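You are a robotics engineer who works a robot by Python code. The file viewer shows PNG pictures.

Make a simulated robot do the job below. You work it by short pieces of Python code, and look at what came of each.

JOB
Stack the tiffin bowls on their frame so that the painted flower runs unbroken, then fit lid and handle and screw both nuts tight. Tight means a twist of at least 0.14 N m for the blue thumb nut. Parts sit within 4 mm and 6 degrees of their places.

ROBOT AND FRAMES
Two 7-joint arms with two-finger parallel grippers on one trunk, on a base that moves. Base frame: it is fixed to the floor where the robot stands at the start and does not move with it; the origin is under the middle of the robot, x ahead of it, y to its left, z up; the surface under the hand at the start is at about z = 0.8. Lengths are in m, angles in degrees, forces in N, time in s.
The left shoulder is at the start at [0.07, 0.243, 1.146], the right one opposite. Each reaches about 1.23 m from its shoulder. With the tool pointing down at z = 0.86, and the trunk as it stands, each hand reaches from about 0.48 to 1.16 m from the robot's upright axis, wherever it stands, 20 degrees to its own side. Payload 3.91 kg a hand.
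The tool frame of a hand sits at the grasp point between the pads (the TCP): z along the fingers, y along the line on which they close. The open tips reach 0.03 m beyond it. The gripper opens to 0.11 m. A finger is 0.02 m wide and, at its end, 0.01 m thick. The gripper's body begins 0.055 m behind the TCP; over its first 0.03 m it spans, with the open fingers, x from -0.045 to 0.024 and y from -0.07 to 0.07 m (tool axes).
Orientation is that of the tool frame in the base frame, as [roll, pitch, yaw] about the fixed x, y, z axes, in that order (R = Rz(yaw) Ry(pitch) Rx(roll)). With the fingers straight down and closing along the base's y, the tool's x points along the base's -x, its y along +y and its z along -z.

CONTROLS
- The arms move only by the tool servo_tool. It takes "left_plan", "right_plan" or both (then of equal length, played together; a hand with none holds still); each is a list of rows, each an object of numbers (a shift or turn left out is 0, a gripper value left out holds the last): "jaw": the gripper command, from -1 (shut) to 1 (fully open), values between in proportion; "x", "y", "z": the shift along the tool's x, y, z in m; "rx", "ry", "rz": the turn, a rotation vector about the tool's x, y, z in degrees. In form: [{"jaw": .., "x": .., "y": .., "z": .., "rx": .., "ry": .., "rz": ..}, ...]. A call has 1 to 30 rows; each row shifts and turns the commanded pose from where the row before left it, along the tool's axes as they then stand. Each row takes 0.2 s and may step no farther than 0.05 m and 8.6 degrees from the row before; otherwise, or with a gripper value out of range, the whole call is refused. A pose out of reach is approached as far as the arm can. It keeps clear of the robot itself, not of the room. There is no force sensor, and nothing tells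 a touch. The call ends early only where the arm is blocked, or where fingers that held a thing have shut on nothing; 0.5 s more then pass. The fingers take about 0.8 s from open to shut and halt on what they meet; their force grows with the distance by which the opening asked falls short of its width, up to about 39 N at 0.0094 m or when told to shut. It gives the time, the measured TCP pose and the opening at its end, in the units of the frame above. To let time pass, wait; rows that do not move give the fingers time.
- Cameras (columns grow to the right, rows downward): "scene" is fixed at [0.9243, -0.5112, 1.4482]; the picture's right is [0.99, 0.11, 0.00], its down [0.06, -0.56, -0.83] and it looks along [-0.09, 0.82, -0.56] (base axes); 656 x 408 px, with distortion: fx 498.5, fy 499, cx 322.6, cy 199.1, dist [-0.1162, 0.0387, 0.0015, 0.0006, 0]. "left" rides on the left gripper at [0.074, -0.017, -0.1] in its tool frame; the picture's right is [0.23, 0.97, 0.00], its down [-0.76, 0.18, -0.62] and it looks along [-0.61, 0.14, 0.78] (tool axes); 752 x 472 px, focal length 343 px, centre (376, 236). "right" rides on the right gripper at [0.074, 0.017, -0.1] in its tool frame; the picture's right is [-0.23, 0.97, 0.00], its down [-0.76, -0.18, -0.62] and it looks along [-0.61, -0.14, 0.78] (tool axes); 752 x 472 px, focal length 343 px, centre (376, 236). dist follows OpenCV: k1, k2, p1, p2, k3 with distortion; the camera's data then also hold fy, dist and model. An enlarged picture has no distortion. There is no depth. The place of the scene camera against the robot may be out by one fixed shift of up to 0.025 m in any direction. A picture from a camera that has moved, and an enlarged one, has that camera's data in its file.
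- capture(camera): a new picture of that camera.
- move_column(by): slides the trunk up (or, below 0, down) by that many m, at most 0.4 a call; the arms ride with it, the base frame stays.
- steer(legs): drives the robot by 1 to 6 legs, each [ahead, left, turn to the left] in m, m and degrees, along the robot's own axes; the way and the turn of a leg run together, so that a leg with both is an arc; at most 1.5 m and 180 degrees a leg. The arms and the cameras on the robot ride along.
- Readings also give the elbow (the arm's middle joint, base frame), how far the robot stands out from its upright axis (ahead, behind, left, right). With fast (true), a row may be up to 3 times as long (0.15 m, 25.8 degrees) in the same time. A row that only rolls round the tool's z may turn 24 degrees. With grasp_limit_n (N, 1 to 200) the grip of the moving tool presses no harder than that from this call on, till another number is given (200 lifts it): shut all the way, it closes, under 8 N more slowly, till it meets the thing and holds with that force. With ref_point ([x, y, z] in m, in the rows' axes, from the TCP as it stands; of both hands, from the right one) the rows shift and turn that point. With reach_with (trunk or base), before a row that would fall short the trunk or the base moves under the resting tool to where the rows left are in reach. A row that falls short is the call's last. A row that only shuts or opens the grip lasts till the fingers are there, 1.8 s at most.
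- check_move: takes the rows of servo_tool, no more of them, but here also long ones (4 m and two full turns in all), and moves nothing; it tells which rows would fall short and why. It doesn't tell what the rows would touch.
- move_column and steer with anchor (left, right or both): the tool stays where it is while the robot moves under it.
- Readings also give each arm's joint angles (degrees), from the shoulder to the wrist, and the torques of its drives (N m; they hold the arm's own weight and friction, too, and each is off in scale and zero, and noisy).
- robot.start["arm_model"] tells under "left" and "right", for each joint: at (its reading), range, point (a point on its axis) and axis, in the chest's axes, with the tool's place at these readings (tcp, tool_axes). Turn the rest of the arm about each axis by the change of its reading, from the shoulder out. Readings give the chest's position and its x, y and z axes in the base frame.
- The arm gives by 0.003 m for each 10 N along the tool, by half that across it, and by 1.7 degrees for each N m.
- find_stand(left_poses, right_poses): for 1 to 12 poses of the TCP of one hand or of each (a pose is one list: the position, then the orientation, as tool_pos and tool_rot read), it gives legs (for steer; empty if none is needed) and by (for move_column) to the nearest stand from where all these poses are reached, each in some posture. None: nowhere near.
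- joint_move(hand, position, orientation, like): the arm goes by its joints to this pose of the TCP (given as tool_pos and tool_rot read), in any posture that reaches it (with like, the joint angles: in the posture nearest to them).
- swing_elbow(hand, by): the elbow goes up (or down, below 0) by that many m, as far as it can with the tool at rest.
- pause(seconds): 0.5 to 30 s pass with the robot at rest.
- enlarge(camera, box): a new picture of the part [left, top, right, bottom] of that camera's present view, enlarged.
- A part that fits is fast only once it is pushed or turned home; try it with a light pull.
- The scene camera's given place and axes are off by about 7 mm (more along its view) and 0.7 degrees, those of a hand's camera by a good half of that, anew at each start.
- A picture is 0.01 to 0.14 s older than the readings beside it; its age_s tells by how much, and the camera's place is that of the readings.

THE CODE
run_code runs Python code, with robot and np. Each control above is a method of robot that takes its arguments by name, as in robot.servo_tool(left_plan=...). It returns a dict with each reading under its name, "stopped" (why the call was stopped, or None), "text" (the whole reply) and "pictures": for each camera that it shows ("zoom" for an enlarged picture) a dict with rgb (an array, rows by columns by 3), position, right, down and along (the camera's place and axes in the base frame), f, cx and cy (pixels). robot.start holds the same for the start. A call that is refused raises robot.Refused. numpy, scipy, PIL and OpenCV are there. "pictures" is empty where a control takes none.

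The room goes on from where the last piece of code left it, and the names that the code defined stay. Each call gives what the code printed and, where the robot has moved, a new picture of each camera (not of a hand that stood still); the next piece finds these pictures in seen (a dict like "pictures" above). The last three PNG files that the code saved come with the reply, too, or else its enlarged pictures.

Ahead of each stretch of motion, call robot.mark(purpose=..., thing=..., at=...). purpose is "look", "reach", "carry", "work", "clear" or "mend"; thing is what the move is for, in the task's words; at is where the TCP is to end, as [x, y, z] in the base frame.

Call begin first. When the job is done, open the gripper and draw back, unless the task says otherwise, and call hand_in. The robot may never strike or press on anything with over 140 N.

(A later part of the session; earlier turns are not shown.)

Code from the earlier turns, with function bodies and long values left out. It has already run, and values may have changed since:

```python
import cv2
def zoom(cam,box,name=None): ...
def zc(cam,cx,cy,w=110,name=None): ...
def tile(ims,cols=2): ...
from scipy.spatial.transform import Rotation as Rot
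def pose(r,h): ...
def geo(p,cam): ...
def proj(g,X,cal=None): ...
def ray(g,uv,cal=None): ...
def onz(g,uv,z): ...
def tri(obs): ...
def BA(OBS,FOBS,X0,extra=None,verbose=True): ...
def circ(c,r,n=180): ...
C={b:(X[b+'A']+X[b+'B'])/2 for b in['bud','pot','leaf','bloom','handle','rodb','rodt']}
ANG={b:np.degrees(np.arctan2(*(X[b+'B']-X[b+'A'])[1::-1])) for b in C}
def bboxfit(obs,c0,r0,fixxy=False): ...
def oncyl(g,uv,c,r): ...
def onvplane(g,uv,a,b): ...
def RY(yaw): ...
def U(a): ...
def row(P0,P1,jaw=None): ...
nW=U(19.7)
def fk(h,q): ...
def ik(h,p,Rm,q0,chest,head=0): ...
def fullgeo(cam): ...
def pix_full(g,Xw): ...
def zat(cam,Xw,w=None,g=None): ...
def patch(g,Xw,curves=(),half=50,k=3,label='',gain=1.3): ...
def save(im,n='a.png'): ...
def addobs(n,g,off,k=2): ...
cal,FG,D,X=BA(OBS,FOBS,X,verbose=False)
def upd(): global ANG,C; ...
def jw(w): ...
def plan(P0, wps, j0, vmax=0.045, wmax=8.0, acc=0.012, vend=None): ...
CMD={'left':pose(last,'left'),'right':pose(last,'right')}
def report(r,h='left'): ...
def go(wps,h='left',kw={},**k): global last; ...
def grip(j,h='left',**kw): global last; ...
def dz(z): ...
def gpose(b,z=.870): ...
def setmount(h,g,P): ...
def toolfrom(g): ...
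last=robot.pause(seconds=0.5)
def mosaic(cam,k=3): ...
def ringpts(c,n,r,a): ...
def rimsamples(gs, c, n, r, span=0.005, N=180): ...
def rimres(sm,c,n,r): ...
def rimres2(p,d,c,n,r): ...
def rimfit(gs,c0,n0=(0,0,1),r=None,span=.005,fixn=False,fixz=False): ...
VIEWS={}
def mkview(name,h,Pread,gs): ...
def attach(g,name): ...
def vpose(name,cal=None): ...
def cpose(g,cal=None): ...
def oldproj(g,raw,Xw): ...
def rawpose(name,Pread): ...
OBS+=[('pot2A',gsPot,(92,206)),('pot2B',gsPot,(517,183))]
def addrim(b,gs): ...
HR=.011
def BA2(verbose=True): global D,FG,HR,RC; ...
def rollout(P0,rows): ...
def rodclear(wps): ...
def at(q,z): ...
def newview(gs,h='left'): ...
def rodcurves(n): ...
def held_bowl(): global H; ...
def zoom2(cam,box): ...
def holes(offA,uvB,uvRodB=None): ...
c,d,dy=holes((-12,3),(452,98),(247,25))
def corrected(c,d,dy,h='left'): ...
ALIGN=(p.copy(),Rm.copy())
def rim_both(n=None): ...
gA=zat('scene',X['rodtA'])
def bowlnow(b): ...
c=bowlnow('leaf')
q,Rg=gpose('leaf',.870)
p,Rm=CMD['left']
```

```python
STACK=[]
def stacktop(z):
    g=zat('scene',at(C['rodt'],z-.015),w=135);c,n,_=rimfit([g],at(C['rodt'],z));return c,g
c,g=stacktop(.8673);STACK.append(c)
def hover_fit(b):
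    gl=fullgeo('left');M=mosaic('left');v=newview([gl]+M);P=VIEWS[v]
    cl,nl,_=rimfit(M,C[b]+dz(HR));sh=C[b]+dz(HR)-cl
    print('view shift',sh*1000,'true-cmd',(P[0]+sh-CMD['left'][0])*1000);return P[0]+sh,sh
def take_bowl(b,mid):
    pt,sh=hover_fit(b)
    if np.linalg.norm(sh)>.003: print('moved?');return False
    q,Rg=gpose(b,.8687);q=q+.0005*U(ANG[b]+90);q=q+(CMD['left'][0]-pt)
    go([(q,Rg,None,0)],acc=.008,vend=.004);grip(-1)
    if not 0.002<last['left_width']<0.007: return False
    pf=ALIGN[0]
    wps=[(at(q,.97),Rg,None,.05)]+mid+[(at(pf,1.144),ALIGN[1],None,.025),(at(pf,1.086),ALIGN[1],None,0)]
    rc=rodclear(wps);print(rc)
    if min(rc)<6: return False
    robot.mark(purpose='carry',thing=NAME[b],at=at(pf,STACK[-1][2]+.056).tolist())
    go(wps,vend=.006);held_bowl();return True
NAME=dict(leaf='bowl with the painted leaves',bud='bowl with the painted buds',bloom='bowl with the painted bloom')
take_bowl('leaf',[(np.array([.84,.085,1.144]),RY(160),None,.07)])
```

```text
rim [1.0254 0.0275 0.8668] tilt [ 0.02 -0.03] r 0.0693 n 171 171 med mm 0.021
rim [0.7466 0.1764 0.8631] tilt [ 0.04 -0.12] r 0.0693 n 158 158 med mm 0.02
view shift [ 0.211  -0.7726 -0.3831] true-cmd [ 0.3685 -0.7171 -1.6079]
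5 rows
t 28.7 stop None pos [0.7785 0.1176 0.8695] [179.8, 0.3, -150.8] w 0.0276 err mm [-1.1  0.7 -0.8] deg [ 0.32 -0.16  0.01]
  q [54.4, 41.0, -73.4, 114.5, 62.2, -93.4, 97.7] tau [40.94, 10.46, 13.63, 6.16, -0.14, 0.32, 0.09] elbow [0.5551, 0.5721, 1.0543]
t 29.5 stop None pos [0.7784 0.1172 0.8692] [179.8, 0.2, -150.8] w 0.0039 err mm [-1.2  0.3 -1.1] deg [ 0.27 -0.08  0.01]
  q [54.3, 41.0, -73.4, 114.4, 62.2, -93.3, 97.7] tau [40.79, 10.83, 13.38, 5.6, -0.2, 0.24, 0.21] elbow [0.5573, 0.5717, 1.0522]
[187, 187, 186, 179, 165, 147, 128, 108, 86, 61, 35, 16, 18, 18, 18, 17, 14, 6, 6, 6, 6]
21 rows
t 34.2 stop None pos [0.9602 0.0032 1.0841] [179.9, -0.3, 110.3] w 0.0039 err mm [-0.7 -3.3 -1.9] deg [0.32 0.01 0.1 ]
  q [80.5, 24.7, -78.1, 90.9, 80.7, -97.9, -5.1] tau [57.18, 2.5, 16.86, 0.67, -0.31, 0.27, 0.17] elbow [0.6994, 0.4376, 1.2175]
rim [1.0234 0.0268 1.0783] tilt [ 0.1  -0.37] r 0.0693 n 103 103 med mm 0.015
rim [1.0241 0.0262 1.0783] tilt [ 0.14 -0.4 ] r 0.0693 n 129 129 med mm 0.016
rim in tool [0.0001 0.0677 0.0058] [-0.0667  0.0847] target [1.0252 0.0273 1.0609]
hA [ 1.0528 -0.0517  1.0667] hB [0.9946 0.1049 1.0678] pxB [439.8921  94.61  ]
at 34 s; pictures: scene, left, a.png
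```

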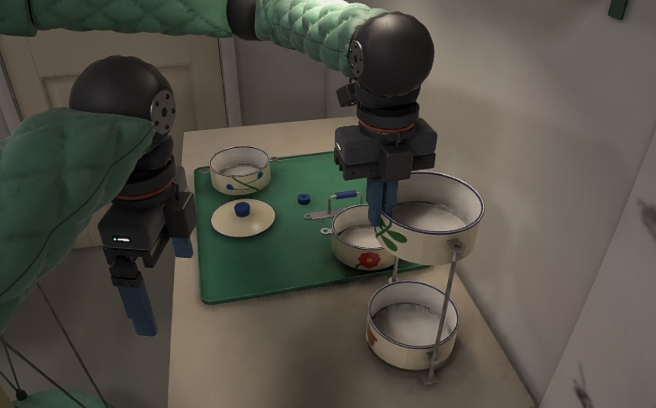

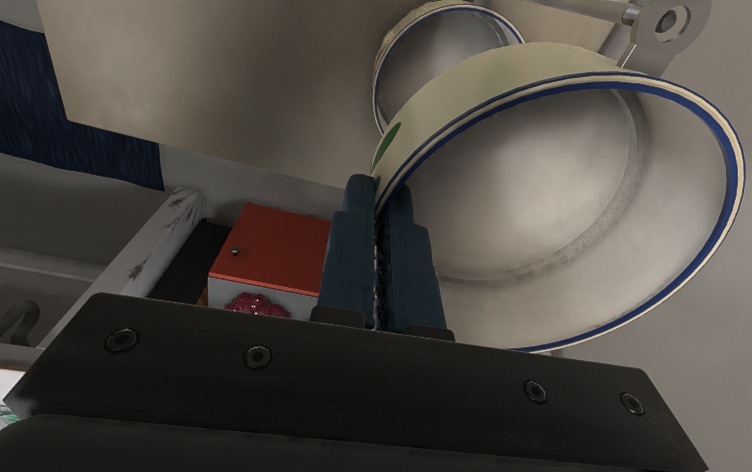

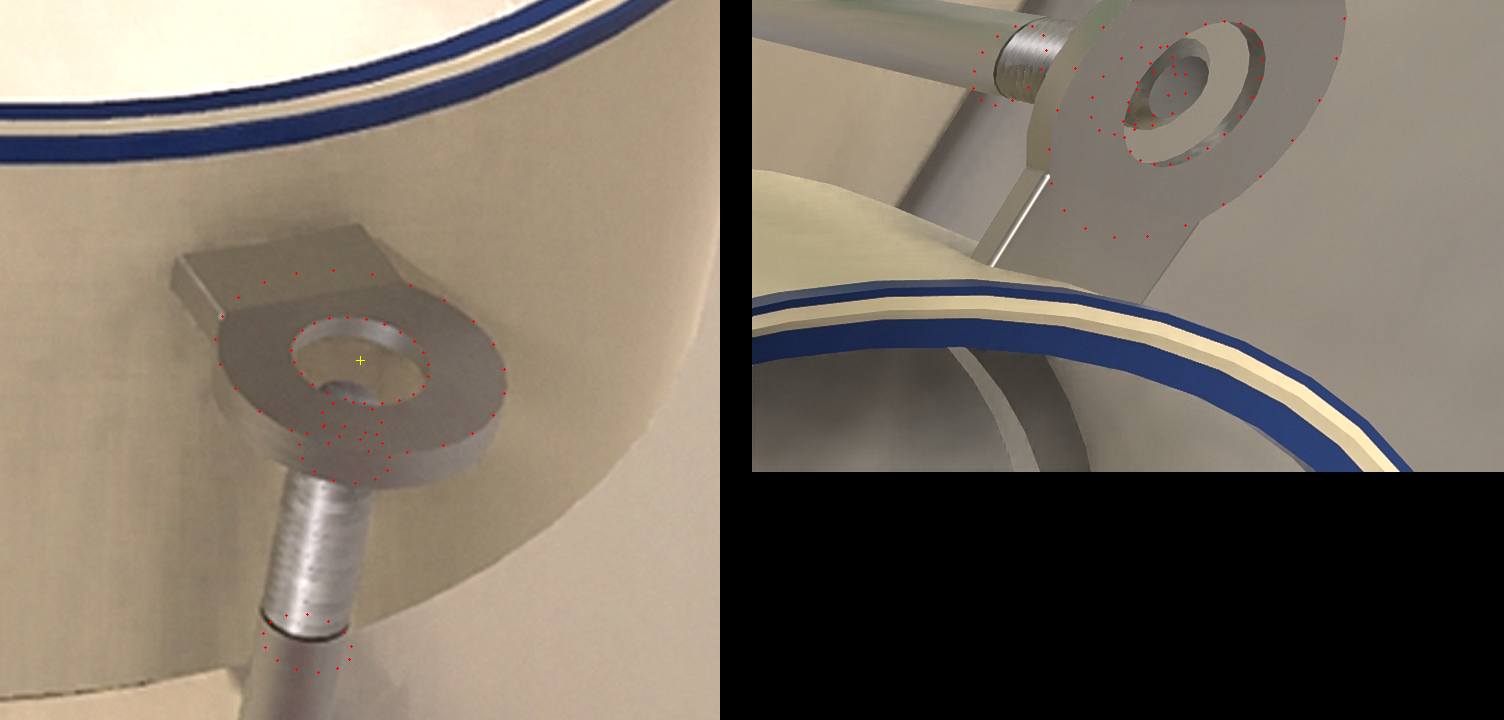

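```python
c,d,dy=holes((0,1),(443,94))
p,Rm=corrected(c,d*[.9,.5,0],dy);ALIGN=(p.copy(),Rm.copy())
go([(p-dz(.001),Rm,None,.0005),(p-dz(.012),Rm,None,0)],acc=.0015,vend=.004)
def threaded():
    P=pose(last,'left');c0=P[0]+P[1]@np.array([0,.068,.0055]);g=zat('scene',c0,w=135);c,n,_=rimfit([g],c0,span=.004)
    return c[2]<H['cs'][2]-.0105 and np.degrees(np.linalg.norm(n-H['ns']))<.7,c
ok,c=threaded();print(ok)
if ok:
    p,Rm=CMD['left'];go([(p+[.0005,-.0008,.9215-c[2]],Rm,None,0)],acc=.008,vend=.004,vmax=.024)
    cs,ns=rim_both()
else: held_bowl()
```

```text
A err [-0.3772 -0.8298  5.8213] B err [-1.7889 -1.1101  6.9325] D 0.1664637703092703
[1.083 0.97  0.   ] -0.49000738352263795
5 rows
t 35.5 stop None pos [0.9613 0.0053 1.0731] [179.8, -0.3, 109.8] w 0.0039 err mm [-0.4 -2.2 -0.9] deg [ 0.35 -0.09  0.09]
  q [79.9, 24.9, -78.4, 90.7, 80.1, -97.3, -6.0] tau [56.35, 3.05, 17.15, 0.94, -0.36, 0.3, 0.14] elbow [0.7007, 0.4377, 1.214]
rim [1.0253 0.0276 1.0667] tilt [ 0.14 -0.46] r 0.0693 n 125 126 med mm 0.019
True
10 rows
t 37.9 stop None pos [0.9614 0.0069 0.9266] [179.8, -0.3, 109.8] w 0.0039 err mm [-0.8  0.2 -2.2] deg [ 0.35 -0.09  0.09]
  q [72.8, 24.3, -83.5, 87.4, 73.6, -88.5, -7.8] tau [55.84, 2.48, 16.46, 2.23, -0.29, 0.3, 0.17] elbow [0.6849, 0.43, 1.1484]
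rim [1.0242 0.0294 0.9213] tilt [ 0.04 -0.44] r 0.0693 n 105 105 med mm 0.016
rim [1.0256 0.028  0.9211] tilt [ 0.12 -0.47] r 0.0693 n 108 108 med mm 0.018
rim in tool [-0.0001  0.0678  0.0059] [-0.0574  0.0354] target [1.0252 0.0273 1.0609]
at 38 s; pictures: scene, left, a.png
```

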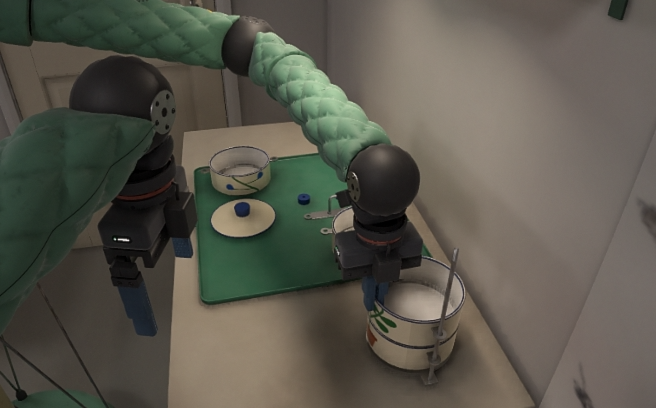

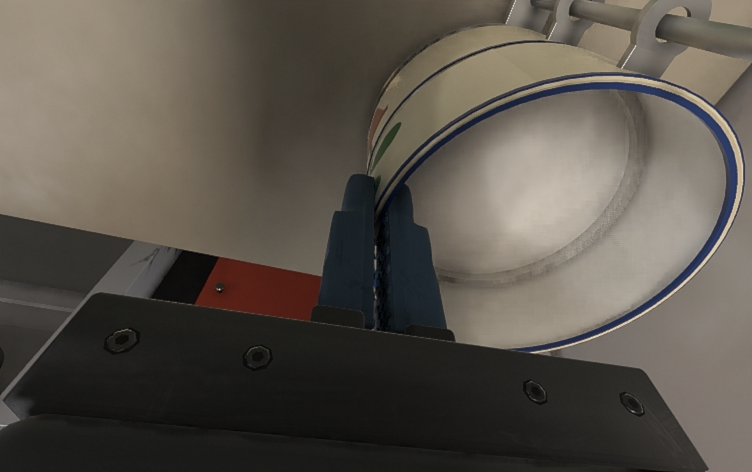

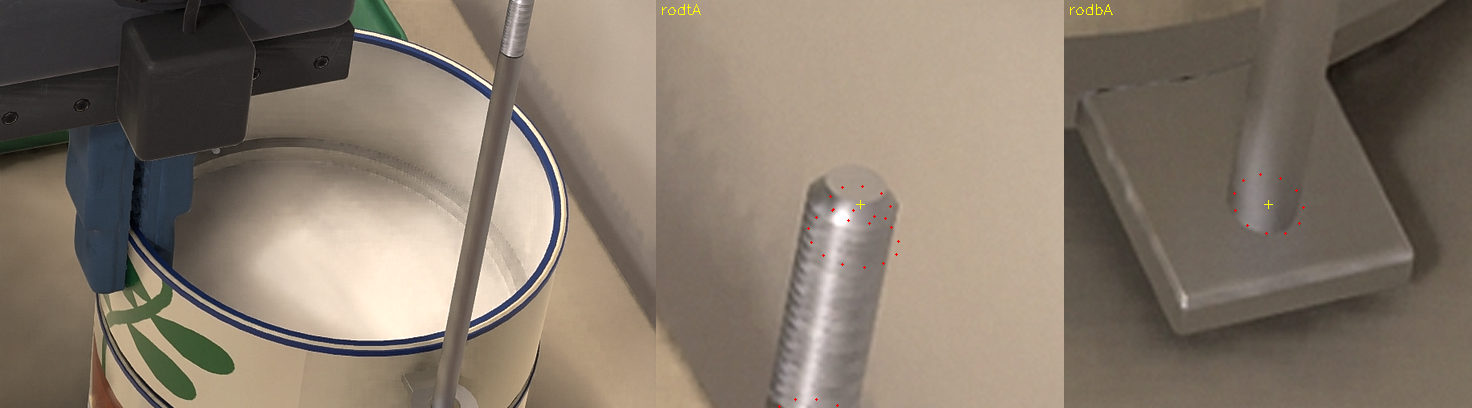

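```python
p,Rm=CMD['left'];go([(p+[-.0002,-.0003,-.0035],Rm,None,0)],acc=.002)
cs,ns=rim_both()
robot.mark(purpose='clear',thing=NAME['leaf'],at=at(p,.99).tolist())
grip(jw(.028))
c=bowlnow('bud')
q,Rg=gpose('bud',.870);p,Rm=CMD['left']
robot.mark(purpose='reach',thing=NAME['bud'],at=q.tolist())
go([(at(p,1.0),Rm,None,.035),(np.array([.85,.07,1.0]),RY(135),None,.06),(at(q,.96),Rg,None,.04),(at(q,.910),Rg,None,0)],vend=.008)
c,g=stacktop(cs[2]);STACK.append(c);print(STACK)
```

```text
2 rows
t 38.7 stop None pos [0.96   0.0067 0.9242] [179.7, -0.1, 109.8] w 0.0039 err mm [-2.   0.3 -1.1] deg [ 0.2  -0.25  0.09]
  q [72.5, 24.3, -83.5, 87.4, 73.4, -88.1, -7.8] tau [54.25, 2.47, 15.19, 1.66, -0.12, 0.09, 0.13] elbow [0.6872, 0.4329, 1.1479]
rim [1.0248 0.029  0.9185] tilt [-0.21 -0.29] r 0.0693 n 105 105 med mm 0.018
rim [1.0257 0.0278 0.9184] tilt [-0.12 -0.28] r 0.0693 n 108 108 med mm 0.019
rim in tool [-0.      0.0678  0.0059] [-0.0436  0.0012] target [1.0252 0.0273 1.0609]
t 39.3 stop None pos [0.9612 0.007  0.9221] [179.8, -0.1, 109.8] w 0.0276 err mm [-0.8  0.6 -3.2] deg [ 0.16 -0.15  0.09]
  q [72.5, 24.3, -83.5, 87.3, 73.4, -88.1, -7.9] tau [55.65, 2.63, 15.0, 2.0, -0.22, 0.19, 0.2] elbow [0.6824, 0.433, 1.1483]
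rim [0.6444 0.469  0.8625] tilt [ 0.01 -0.01] r 0.0693 n 173 173 med mm 0.02
shift [-0.1039  0.3734 -0.2321]
19 rows
t 44.1 stop None pos [0.6705 0.4044 0.9085] [180.0, 0.1, -155.8] w 0.0276 err mm [-2.2 -1.8 -1.5] deg [ 0.04 -0.09 -0.09]
  q [54.5, 77.3, -75.6, 127.8, 70.9, -78.5, 75.6] tau [25.7, 21.52, 12.58, 2.48, -0.24, 0.27, 0.16] elbow [0.3341, 0.7604, 1.214]
rim [1.0258 0.0281 0.918 ] tilt [ 0.03 -0.03] r 0.0693 n 171 171 med mm 0.021
[array([1.0254, 0.0275, 0.8668]), array([1.0258, 0.0281, 0.918 ])]
at 44 s; pictures: scene, left, a.png
```

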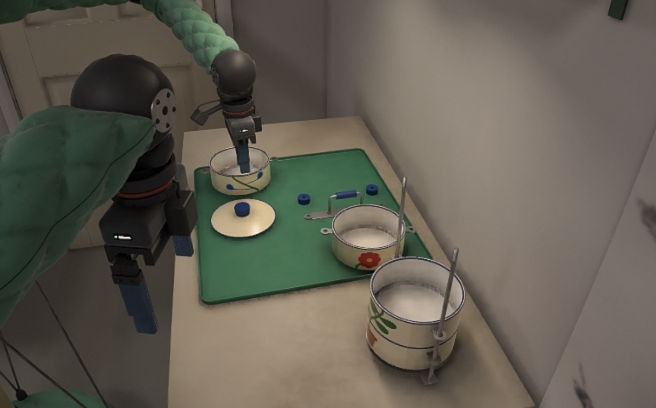

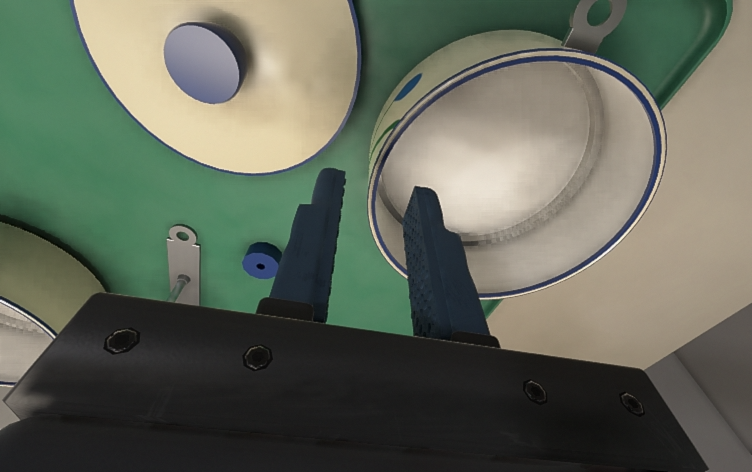

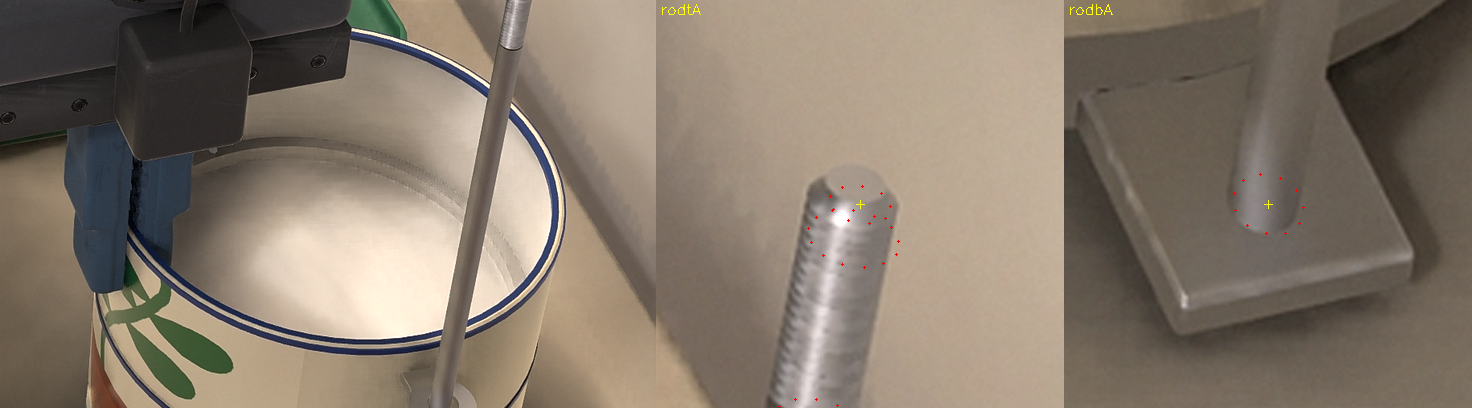

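```python
gLid=zoom2('left',[60,0,380,200]);gN1=zat('left',X['nut1']);gHA=zat('left',X['handleA']);Mb=mosaic('left');vb=newview([gLid,gN1,gHA]+Mb);addrim('bud',Mb)
save(tile([gLid['rgb'],np.hstack([patch(gN1,X['nut1'],[circ(X['nut1'],.0033,24)],half=90,k=2),patch(gHA,X['handleA'],[circ(X['handleA'],.0045,24)],half=90,k=2)])]),'b.png')
def rodclear(wps):
    rows,_=plan(CMD['left'],wps,-1,vend=.006);o=[]
    for p,Rm in rollout(CMD['left'],rows):
        c=p+Rm@np.array([0,.0678,.064])+[-.0008,-.002,-.002];o.append(round(1000*min(max(np.linalg.norm((c-X[n])[:2])-.074,c[2]-1.062) for n in('rodtA','rodtB'))))
    return o
take_bowl('bud',[(np.array([.85,.14,1.144]),RY(145),None,.08)])
```

```text
rim [0.6437 0.4679 0.8627] tilt [ 0.06 -0.04] r 0.0693 n 158 158 med mm 0.02
rim [0.6437 0.4679 0.8627] tilt [ 0.06 -0.05] r 0.0693 n 158 158 med mm 0.02
view shift [ 0.8722  0.7242 -0.0395] true-cmd [-1.2009 -0.2078 -1.1507]
5 rows
t 45.4 stop None pos [0.6719 0.4055 0.8689] [180.0, 0.1, -155.8] w 0.0276 err mm [-1.8 -1.3 -1. ] deg [ 0.04 -0.09 -0.09]
  q [53.6, 75.9, -78.9, 125.6, 68.0, -75.3, 75.8] tau [25.81, 21.61, 12.64, 3.41, -0.21, 0.32, 0.27] elbow [0.3368, 0.7616, 1.2027]
t 46.2 stop None pos [0.6721 0.4052 0.8692] [179.9, 0.1, -155.9] w 0.0038 err mm [-1.6 -1.6 -0.7] deg [ 0.13 -0.05 -0.19]
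  q [53.6, 75.9, -78.8, 125.6, 68.0, -75.4, 75.8] tau [25.87, 22.16, 12.68, 3.2, -0.02, 0.18, 0.24] elbow [0.3371, 0.7585, 1.2001]
[430, 430, 428, 409, 379, 336, 292, 248, 203, 157, 111, 69, 18, 16, 16, 16, 13, 8, 8, 8, 8]
21 rows
t 51.3 stop None pos [0.9589 0.0051 1.0834] [180.0, 0.0, 110.0] w 0.0038 err mm [-2.8 -2.4 -2.6] deg [ 0.   -0.    0.29]
  q [79.5, 24.8, -76.6, 91.0, 79.9, -98.7, -5.7] tau [56.49, 1.99, 17.56, 1.18, -0.11, 0.25, 0.17] elbow [0.696, 0.4371, 1.2133]
rim [1.0226 0.0287 1.0776] tilt [ 0.05 -0.09] r 0.0693 n 109 109 med mm 0.018
rim [1.0249 0.0274 1.0786] tilt [ 0.11 -0.12] r 0.0693 n 130 130 med mm 0.02
rim in tool [0.0002 0.0677 0.0064] [-0.0308  0.0826] target [1.0252 0.0273 1.0609]
hA [ 1.0533 -0.0507  1.0674] hB [0.9941 0.1068 1.0666] pxB [435.4388  91.8117]
at 51 s; pictures: scene, left, b.png, a.png
```

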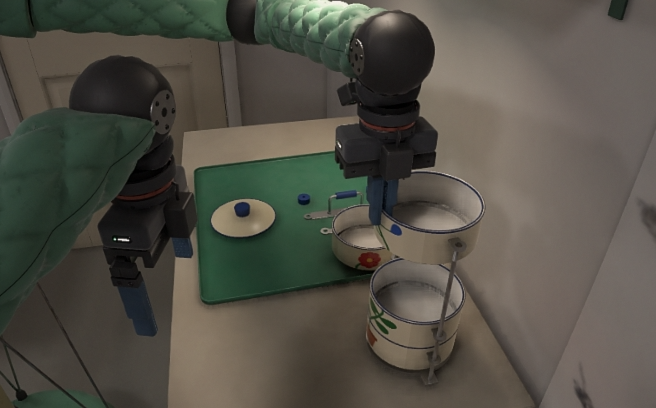

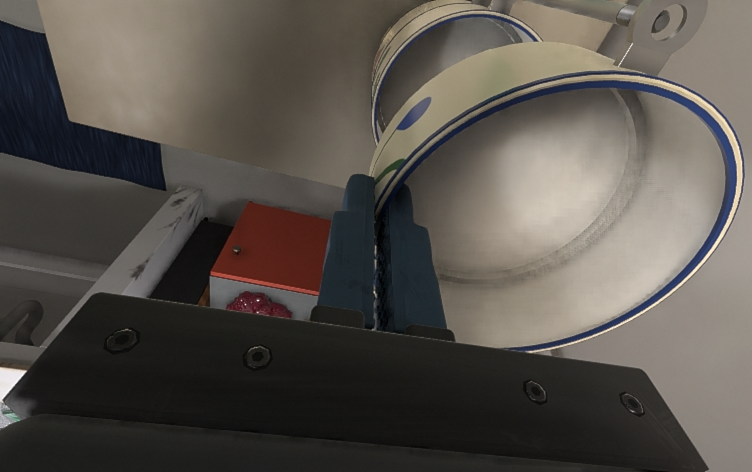

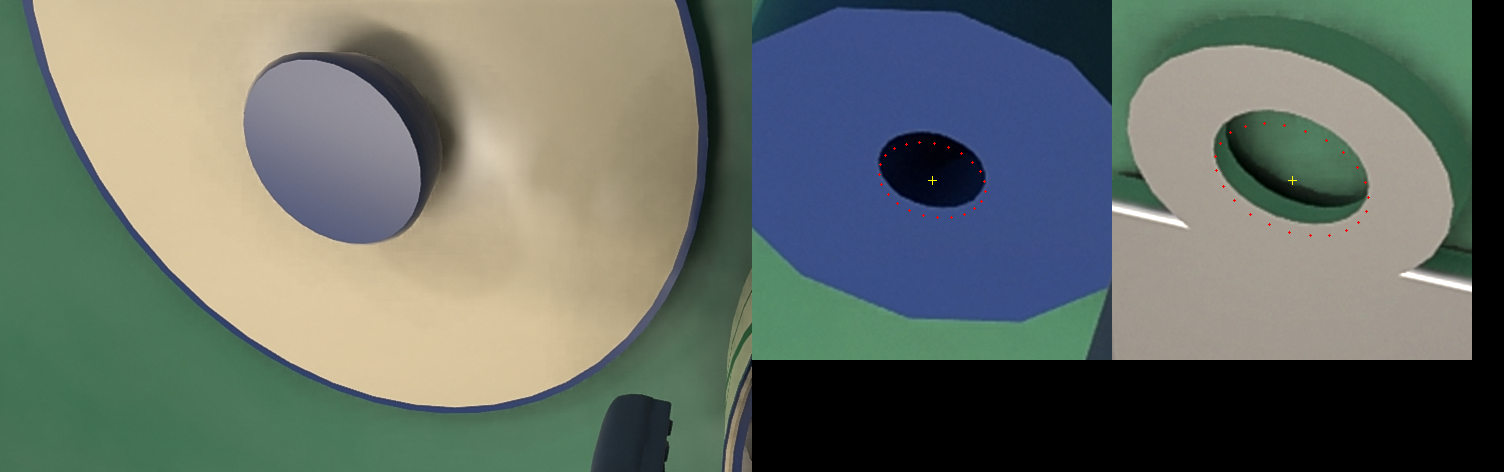

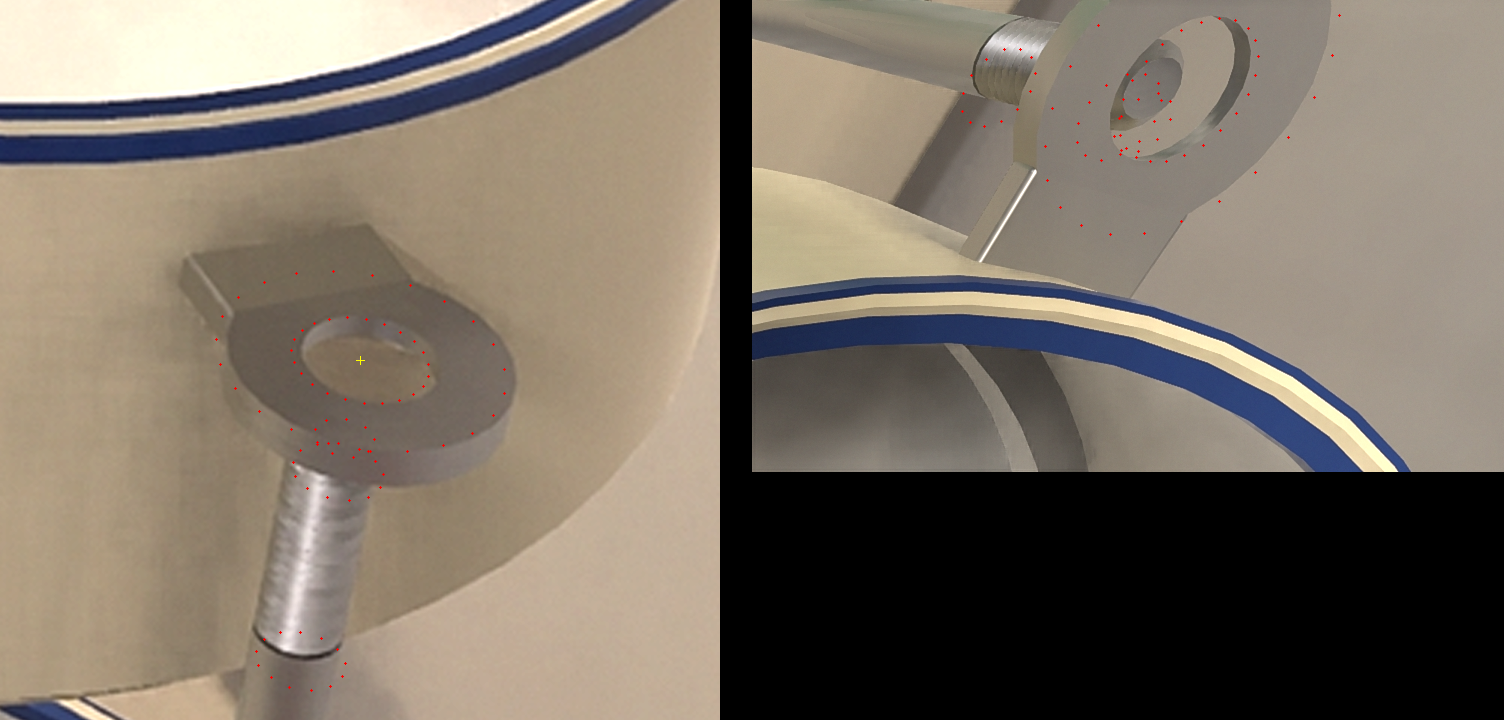

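```python
OBS+=[('nut1',gN1,tuple(proj(gN1,X['nut1'])+np.array([0,-11])/2)),('handleA',gHA,tuple(proj(gHA,X['handleA'])+np.array([-1,-13])/2)),('knob',gLid,(332,151))]
def thread_and_seat(offA,uvB):
    global cs,ns
    c,d,dy=holes(offA,uvB)
    p,Rm=corrected(c,d*.9+[0,-.0005,0],dy)
    go([(p-dz(.001),Rm,None,.0005),(p-dz(.012),Rm,None,0)],acc=.0015,vend=.004)
    ok,c=threaded();print(ok)
    if not ok: held_bowl();return False
    p,Rm=CMD['left'];d=STACK[-1]+dz(.0512)-c
    go([(p+d+[.0002,-.0012,-.0003],Rm,None,0)],acc=.008,vend=.0025,vmax=.024)
    cs,ns=rim_both();return abs(cs[2]-STACK[-1][2]-.0512)<.0015
ok=thread_and_seat((9,-1),(429,89))
if ok:
    p,Rm=CMD['left']
    robot.mark(purpose='clear',thing=NAME['bud'],at=at(p,1.04).tolist())
    grip(jw(.028))
    q,Rg=gpose('bloom',.870);print(q,X['rodtB']-q, Rg.T@(X['rodtB']-q),Rg.T@(C['rodt']-q))
```

```text
A err [0.7142 0.4607 6.5351] B err [-1.4145 -0.1643  6.8278] D 0.16638588185592823
[ 0.3502 -0.1482  0.    ] -0.7627242482170402
5 rows
t 52.6 stop None pos [0.9599 0.0071 1.0734] [-180.0, 0.0, 108.8] w 0.0038 err mm [-1.8 -0.6 -0.6] deg [-0.    0.   -0.14]
  q [78.8, 24.9, -76.9, 90.9, 79.4, -98.2, -7.3] tau [58.05, 2.73, 17.23, 1.21, -0.38, 0.34, 0.27] elbow [0.6957, 0.4364, 1.2079]
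rim [1.0253 0.0283 1.0672] tilt [ 0.23 -0.14] r 0.0693 n 130 130 med mm 0.015
True
10 rows
t 54.8 stop None pos [0.962  0.0054 0.9755] [179.9, 0.1, 108.9] w 0.0038 err mm [-0.4 -0.9 -0.2] deg [-0.06 -0.13 -0.04]
  q [73.8, 24.6, -80.0, 89.0, 74.6, -92.4, -8.4] tau [53.21, 3.37, 15.15, 1.01, -0.38, 0.06, 0.16] elbow [0.6869, 0.4353, 1.1591]
rim [1.0254 0.0274 0.9695] tilt [-0.08 -0.02] r 0.0693 n 108 108 med mm 0.019
rim [1.0264 0.0267 0.9693] tilt [ 0.06 -0.12] r 0.0693 n 113 113 med mm 0.02
rim in tool [0.0004 0.0677 0.0063] [-0.019   0.0377] target [1.0252 0.0273 1.0609]
t 55.6 stop None pos [0.9616 0.0047 0.9743] [179.9, 0.1, 108.8] w 0.0276 err mm [-0.8 -1.6 -1.4] deg [-0.06 -0.13 -0.14]
  q [73.7, 24.6, -80.0, 89.0, 74.6, -92.4, -8.5] tau [55.79, 2.91, 16.01, 1.87, -0.17, 0.22, 0.16] elbow [0.6892, 0.4332, 1.1605]
[0.9596 0.1788 0.87  ] [ 0.0376 -0.0732  0.1909] [-0.0282 -0.0773 -0.1909] [-0.0462 -0.1585 -0.1909]
at 56 s; pictures: scene, left, a.png
```

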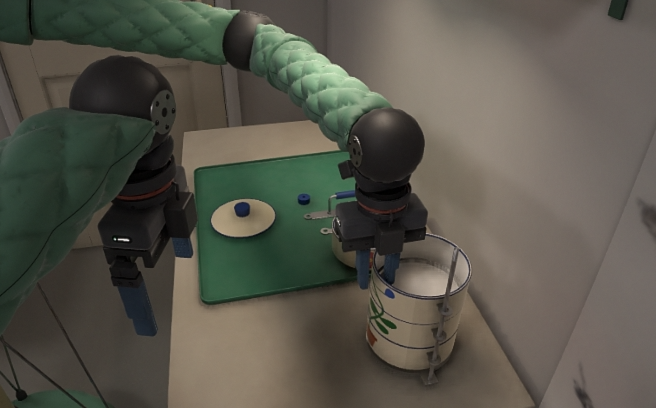

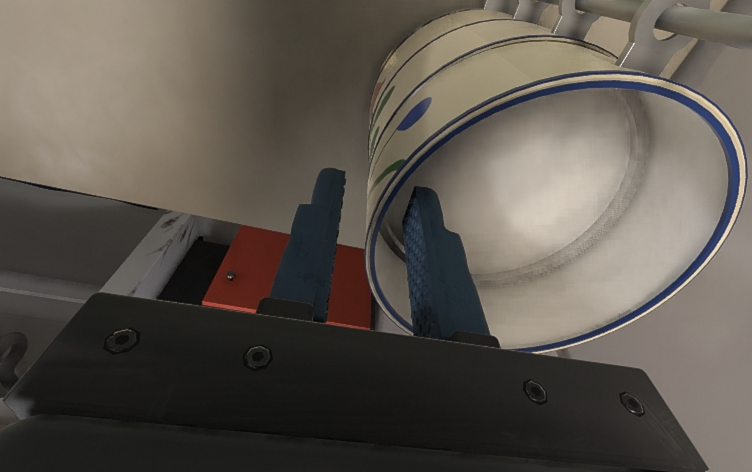

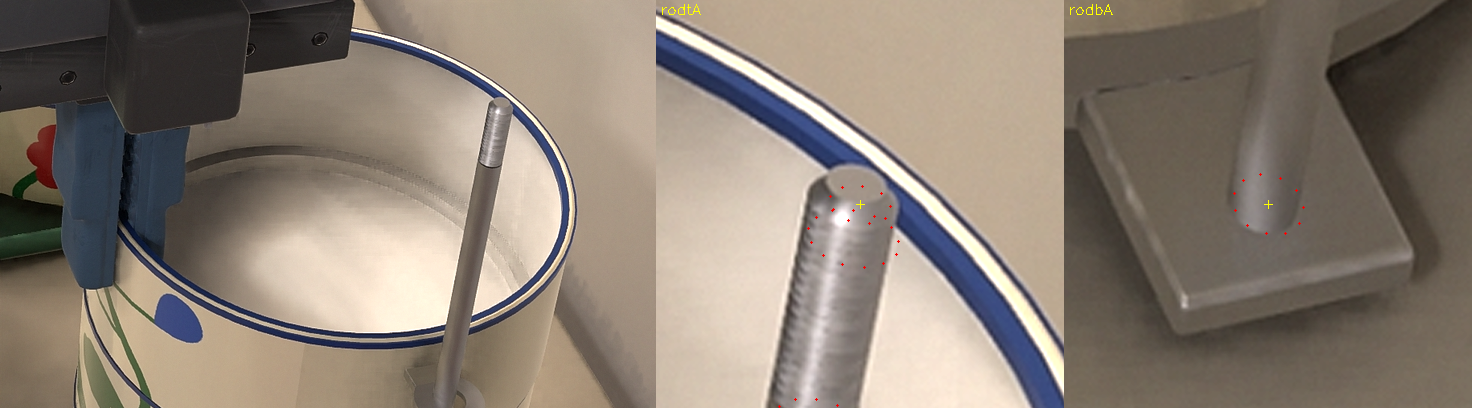

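```python
P=pose(last,'left');g=zat('scene',P[0]+dz(.09),w=260);im=np.clip(g['rgb']*1.8,0,255).astype(np.uint8)
def boxpts(x0,x1,y0,y1,z0,z1): return np.array([[x,y,z] for x in(x0,x1) for y in(y0,y1) for z in(z0,z1)])
def drawbox(im,g,P,b,col=(255,0,0),k=1):
    q=proj(g,P[0]+boxpts(*b)@P[1].T)*k
    for i in range(8):
        for m in(1,2,4):
            if not i&m: cv2.line(im,tuple(int(round(v)) for v in q[i]),tuple(int(round(v)) for v in q[i|m]),col,1)
im=cv2.resize(im,None,fx=2,fy=2,interpolation=cv2.INTER_CUBIC)
drawbox(im,g,P,(-.024,.024,-.052,.052,-.1,-.055),k=2);save(im)
```

```text
at 56 s; pictures: a.png
```

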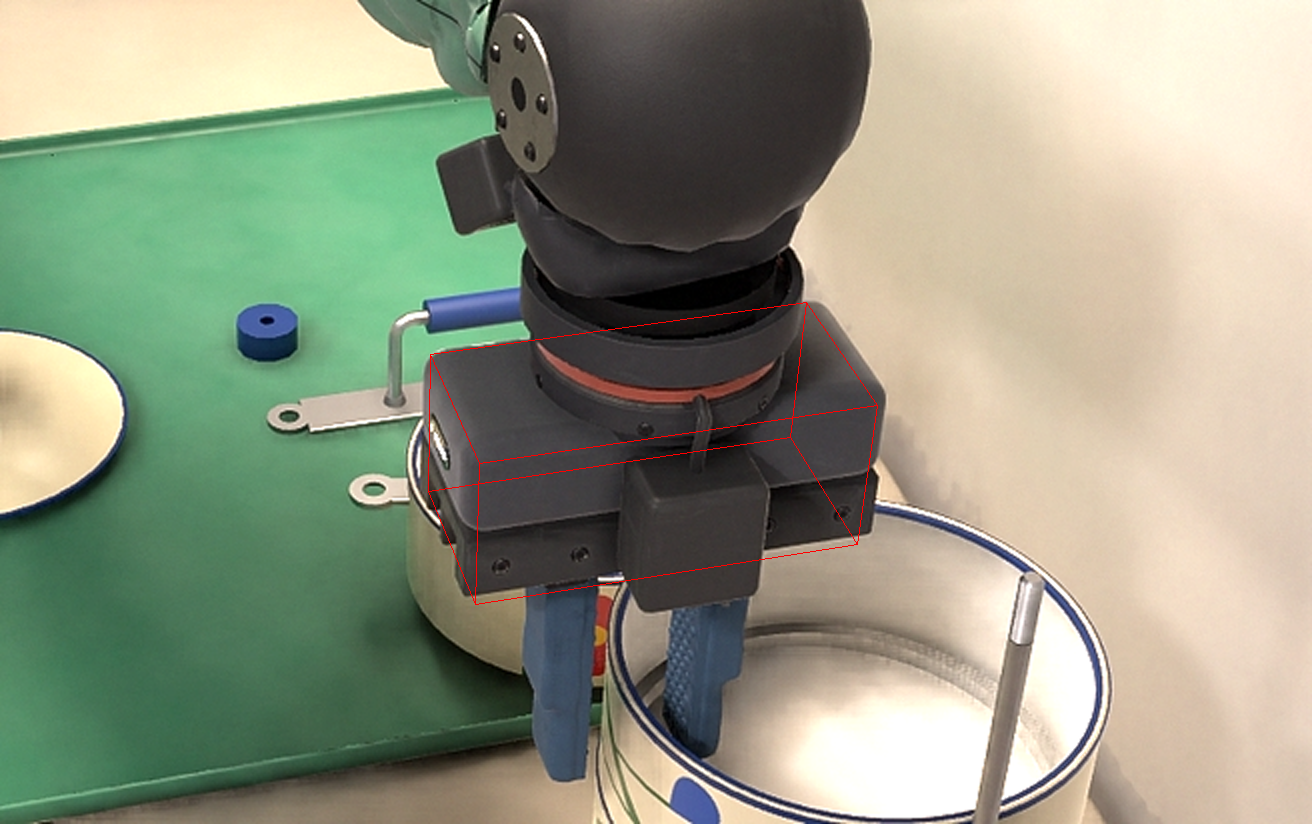

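```python
def handclear(wps,w=.028,**k):
    rows,_=plan(CMD['left'],wps,-1,**k);o=[]
    rp=np.array([at(X[n],z) for n in('rodtA','rodtB') for z in np.arange(.81,1.063,.004)])
    bx=[(-.024,.024,-.058,.058,-.1,-.055),(-.046,0,-.02,.02,-.11,-.055),(-.011,.011,-w/2-.016,w/2+.016,-.055,.03),(0,.11,-.04,.01,-.14,-.08),(-.045,.045,-.045,.045,-.24,-.1)]
    for p,Rm in rollout(CMD['left'],rows):
        t=(rp-p)@Rm;o.append(round(1000*min(np.linalg.norm(t-np.clip(t,b[0::2],b[1::2]),axis=1).min() for b in bx))-3)
    return o
p,Rm=CMD['left'];q,Rg=gpose('bloom',.870)
wps=[(at(p,1.04),Rm,None,.025),(np.array([.915,.10,1.04]),RY(150),None,.05),(at(q,1.04),Rg,None,.025),(at(q,.910),Rg,None,0)]
hc=handclear(wps,vend=.008);print(hc)
if min(hc)>12:
    robot.mark(purpose='reach',thing=NAME['bloom'],at=q.tolist())
    go(wps,vend=.008)
    c,g=stacktop(cs[2]);STACK.append(c);print(STACK)
```

```text
[47, 56, 54, 42, 36, 34, 33, 39, 36, 37, 36, 36, 24, 17, 17, 17, 17, 17]
18 rows
t 60.3 stop None pos [0.9592 0.1774 0.9103] [179.9, 0.0, -172.8] w 0.0276 err mm [-0.4 -1.4  0.3] deg [0.1  0.01 0.05]
  q [65.6, 38.0, -75.1, 92.4, 70.5, -89.9, 58.9] tau [50.16, 8.46, 15.48, 3.55, -0.19, 0.25, 0.2] elbow [0.6115, 0.5491, 1.1186]
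rim [1.0263 0.0267 0.9691] tilt [ 0.01 -0.02] r 0.0693 n 176 176 med mm 0.021
[array([1.0254, 0.0275, 0.8668]), array([1.0258, 0.0281, 0.918 ]), array([1.0263, 0.0267, 0.9691])]
at 60 s; pictures: scene, left, 399_zoom.png
```

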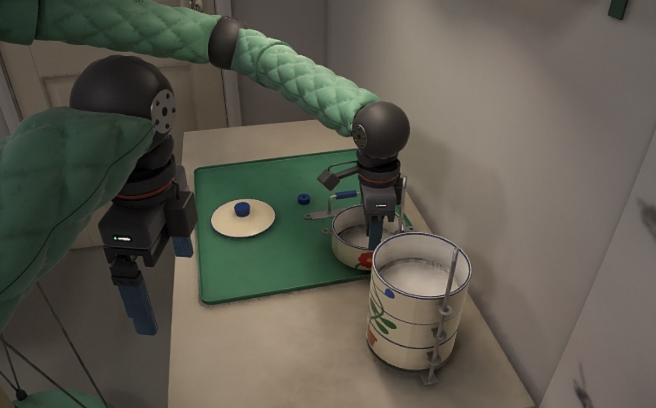

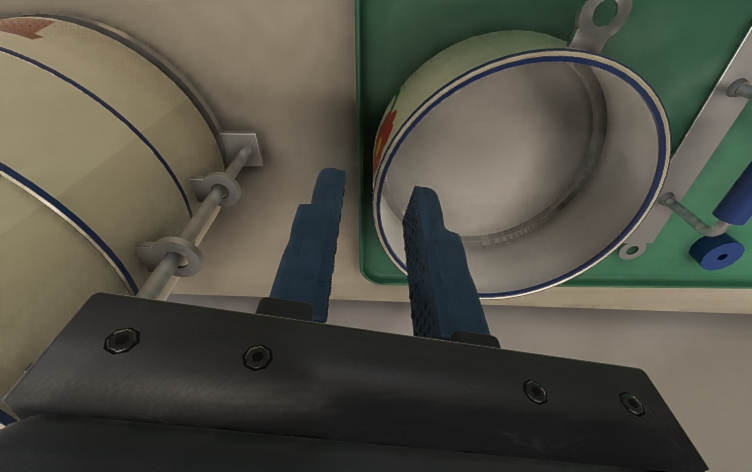

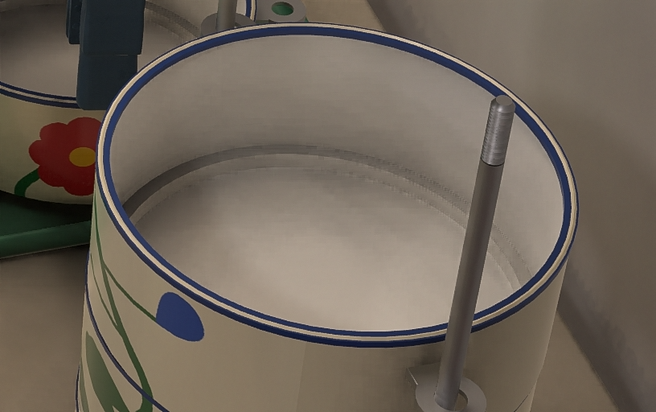

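```python
gN2=zat('left',X['nut2']);gHB=zat('left',X['handleB']);gRB=zat('left',X['rodbB']);Mc=mosaic('left');vc=newview([gN2,gHB,gRB]+Mc);addrim('bloom',Mc)
save(np.hstack([patch(g,X[n],[circ(X[n],r,24)],half=90,k=2) for g,n,r in[(gN2,'nut2',.0033),(gHB,'handleB',.0045),(gRB,'rodbB',.003)]]),'b.png')
take_bowl('bloom',[(at(q,1.03)+[-.002,.003,0],Rg,None,.02),(np.array([.945,.165,1.145]),RY(165),None,.04)])
```

```text
rim [0.9511 0.2475 0.8638] tilt [ 0.   -0.02] r 0.0693 n 158 158 med mm 0.02
rim [0.9511 0.2475 0.8638] tilt [ 0.   -0.02] r 0.0693 n 158 158 med mm 0.02
view shift [ 0.019  -0.6964 -1.0508] true-cmd [-0.2022 -2.4353 -0.9625]
5 rows
t 61.7 stop None pos [0.9576 0.1794 0.8692] [179.8, 0.0, -172.8] w 0.0276 err mm [-2.2 -2.3 -0.5] deg [0.2  0.02 0.05]
  q [63.9, 37.8, -76.6, 90.8, 69.1, -87.0, 58.2] tau [50.18, 8.85, 15.47, 3.86, -0.14, 0.33, 0.19] elbow [0.6062, 0.5439, 1.1085]
t 62.5 stop None pos [0.9576 0.1791 0.8687] [179.9, -0.1, -172.9] w 0.004 err mm [-2.2 -2.6 -1. ] deg [ 0.09  0.11 -0.05]
  q [63.9, 37.8, -76.6, 90.7, 69.2, -86.9, 58.1] tau [50.22, 9.03, 15.81, 3.71, -0.12, 0.13, 0.17] elbow [0.605, 0.5433, 1.1049]
[75, 75, 75, 75, 75, 71, 63, 47, 28, 17, 17, 16, 16, 16, 15, 12, 8, 8, 8, 8]
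20 rows
t 67.7 stop None pos [0.961  0.0061 1.0851] [179.9, -0.3, 109.9] w 0.004 err mm [-0.7 -1.4 -0.9] deg [0.32 0.01 0.19]
  q [79.2, 24.7, -76.2, 90.9, 79.5, -99.3, -6.0] tau [56.94, 2.83, 17.17, 1.21, -0.22, 0.29, 0.13] elbow [0.699, 0.4336, 1.2078]
rim [1.0246 0.0296 1.0796] tilt [-0.02 -0.19] r 0.0693 n 105 105 med mm 0.018
rim [1.0246 0.0282 1.0794] tilt [ 0.08 -0.21] r 0.0693 n 129 129 med mm 0.017
rim in tool [0.0003 0.0678 0.0056] [0.1401 0.0408] target [1.0252 0.0273 1.0609]
hA [ 1.0528 -0.05    1.0681] hB [0.9963 0.1078 1.0688] pxB [441.971   92.1676]
at 68 s; pictures: scene, left, b.png, a.png
```

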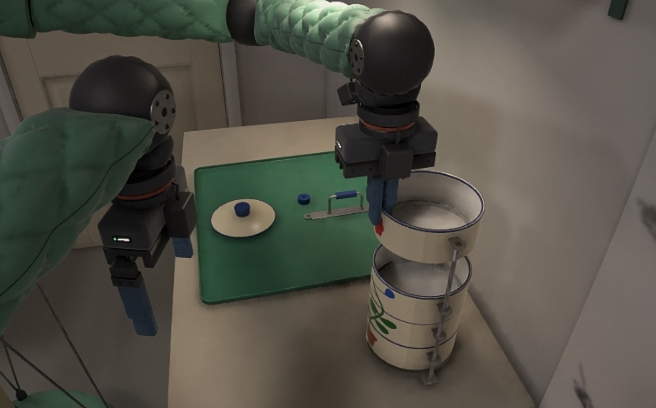

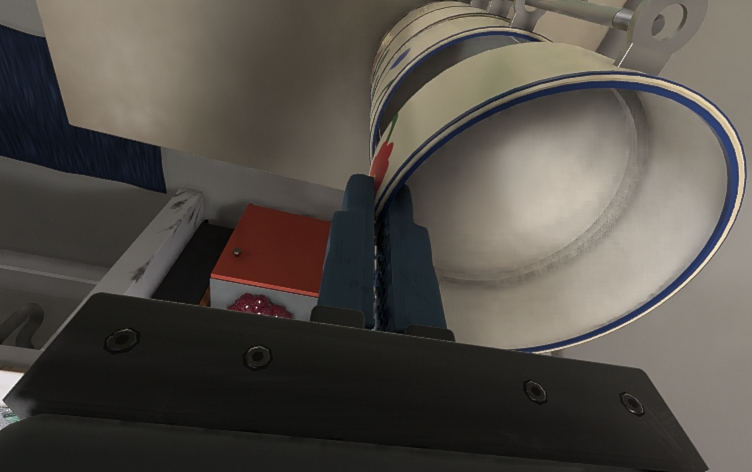

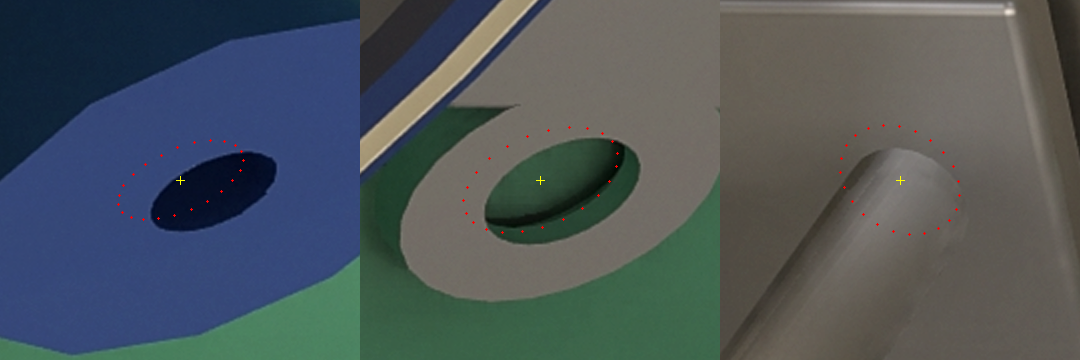

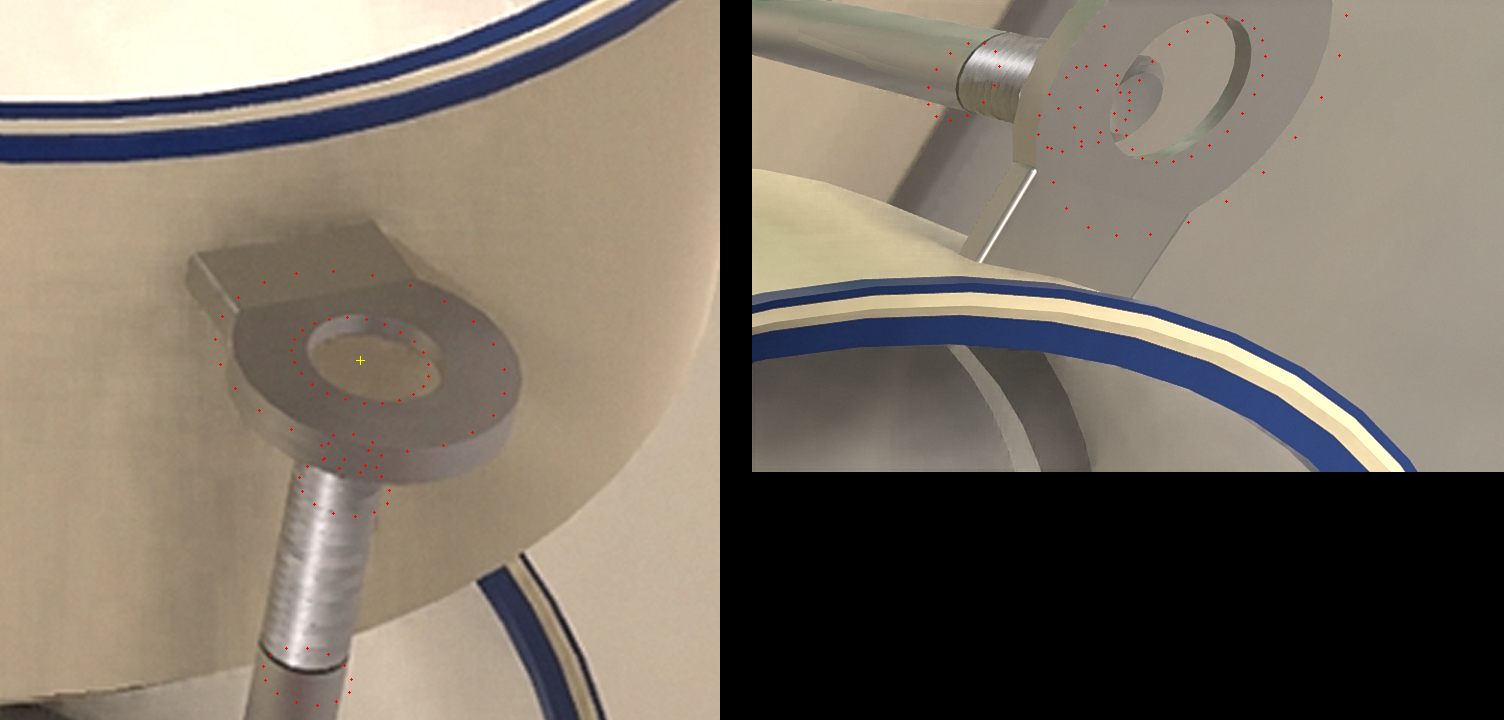

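```python
OBS+=[('nut2',gN2,tuple(proj(gN2,X['nut2'])+np.array([34,11])/2)),('handleB',gHB,tuple(proj(gHB,X['handleB'])+np.array([22,11])/2)),('rodbB',gRB,tuple(proj(gRB,X['rodbB'])+np.array([3,23])/2))]
STACK[-1]=STACK[-1]+[-.0006,.0012,0]
ok=thread_and_seat((14,-2),(429,88))
if ok:
    p,Rm=CMD['left']
    robot.mark(purpose='clear',thing=NAME['bloom'],at=at(p,1.08).tolist())
    grip(jw(.028))
    k=X['knob'];q=at(k,.856)+[.001,.001,0]
    wps=[(at(p,1.085),Rm,None,.025),(np.array([.87,.06,1.085]),Rm,None,.06),(at(q,.96),RY(110),jw(.052),.05),(at(q,.892),RY(110),None,0)]
    print(handclear(wps,vend=.008))
    robot.mark(purpose='reach',thing='lid',at=q.tolist())
    go(wps,vend=.008)
    c,g=stacktop(cs[2]);STACK.append(c);print(STACK)
```

```text
A err [0.6028 1.3042 7.2486] B err [-1.8758  0.5012  7.7462] D 0.1663421577236342
[ 0.6365 -0.9027  0.    ] -0.8970774101707519
5 rows
t 69.1 stop None pos [0.9587 0.0061 1.074 ] [179.8, -0.3, 109.0] w 0.004 err mm [-3.2 -1.1  0. ] deg [ 0.35 -0.09  0.19]
  q [78.6, 24.8, -76.5, 91.1, 78.9, -98.7, -6.8] tau [57.08, 2.68, 17.05, 1.25, -0.35, 0.36, 0.17] elbow [0.6972, 0.4377, 1.204]
rim [1.024  0.0281 1.0686] tilt [-0.05 -0.27] r 0.0693 n 129 131 med mm 0.019
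True
7 rows
t 70.7 stop None pos [0.9613 0.0025 1.0257] [179.8, -0.3, 109.0] w 0.0039 err mm [-2.5 -3.2  0.3] deg [ 0.35 -0.09  0.19]
  q [75.9, 24.3, -77.7, 89.8, 76.3, -96.2, -7.6] tau [56.83, 3.03, 16.73, -0.29, -0.89, 0.74, 0.12] elbow [0.6943, 0.4313, 1.1774]
rim [1.0253 0.0261 1.0209] tilt [-0.11 -0.28] r 0.0693 n 104 104 med mm 0.016
rim [1.0271 0.0256 1.0216] tilt [-0.15 -0.28] r 0.0693 n 114 114 med mm 0.02
rim in tool [0.0004 0.0677 0.0054] [0.1278 0.0071] target [1.0252 0.0273 1.0609]
t 71.3 stop None pos [0.9622 0.0028 1.0255] [179.8, -0.3, 109.1] w 0.0278 err mm [-1.6 -2.9  0.1] deg [ 0.35 -0.09  0.29]
  q [75.9, 24.3, -77.7, 89.8, 76.3, -96.2, -7.6] tau [55.81, 3.06, 15.54, 1.61, -0.23, 0.21, 0.27] elbow [0.6948, 0.4334, 1.1785]
[63, 76, 72, 75, 93, 104, 115, 137, 167, 200, 231, 265, 294, 309, 313, 313, 313]
17 rows
t 75.2 stop None pos [0.6834 0.3196 0.8931] [179.9, 0.2, 110.0] w 0.0524 err mm [-1.9  0.1  1.1] deg [-0.15 -0.16  0.  ]
  q [58.9, 68.0, -81.4, 128.0, 67.8, -80.9, -9.2] tau [30.55, 17.62, 13.08, 3.53, -0.17, 0.25, 0.21] elbow [0.4024, 0.7307, 1.1804]
rim [1.026  0.026  1.0201] tilt [ 0.01 -0.01] r 0.0693 n 176 176 med mm 0.018
[array([1.0254, 0.0275, 0.8668]), array([1.0258, 0.0281, 0.918 ]), array([1.0257, 0.0279, 0.9691]), array([1.026 , 0.026 , 1.0201])]
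at 75 s; pictures: scene, left, a.png
```

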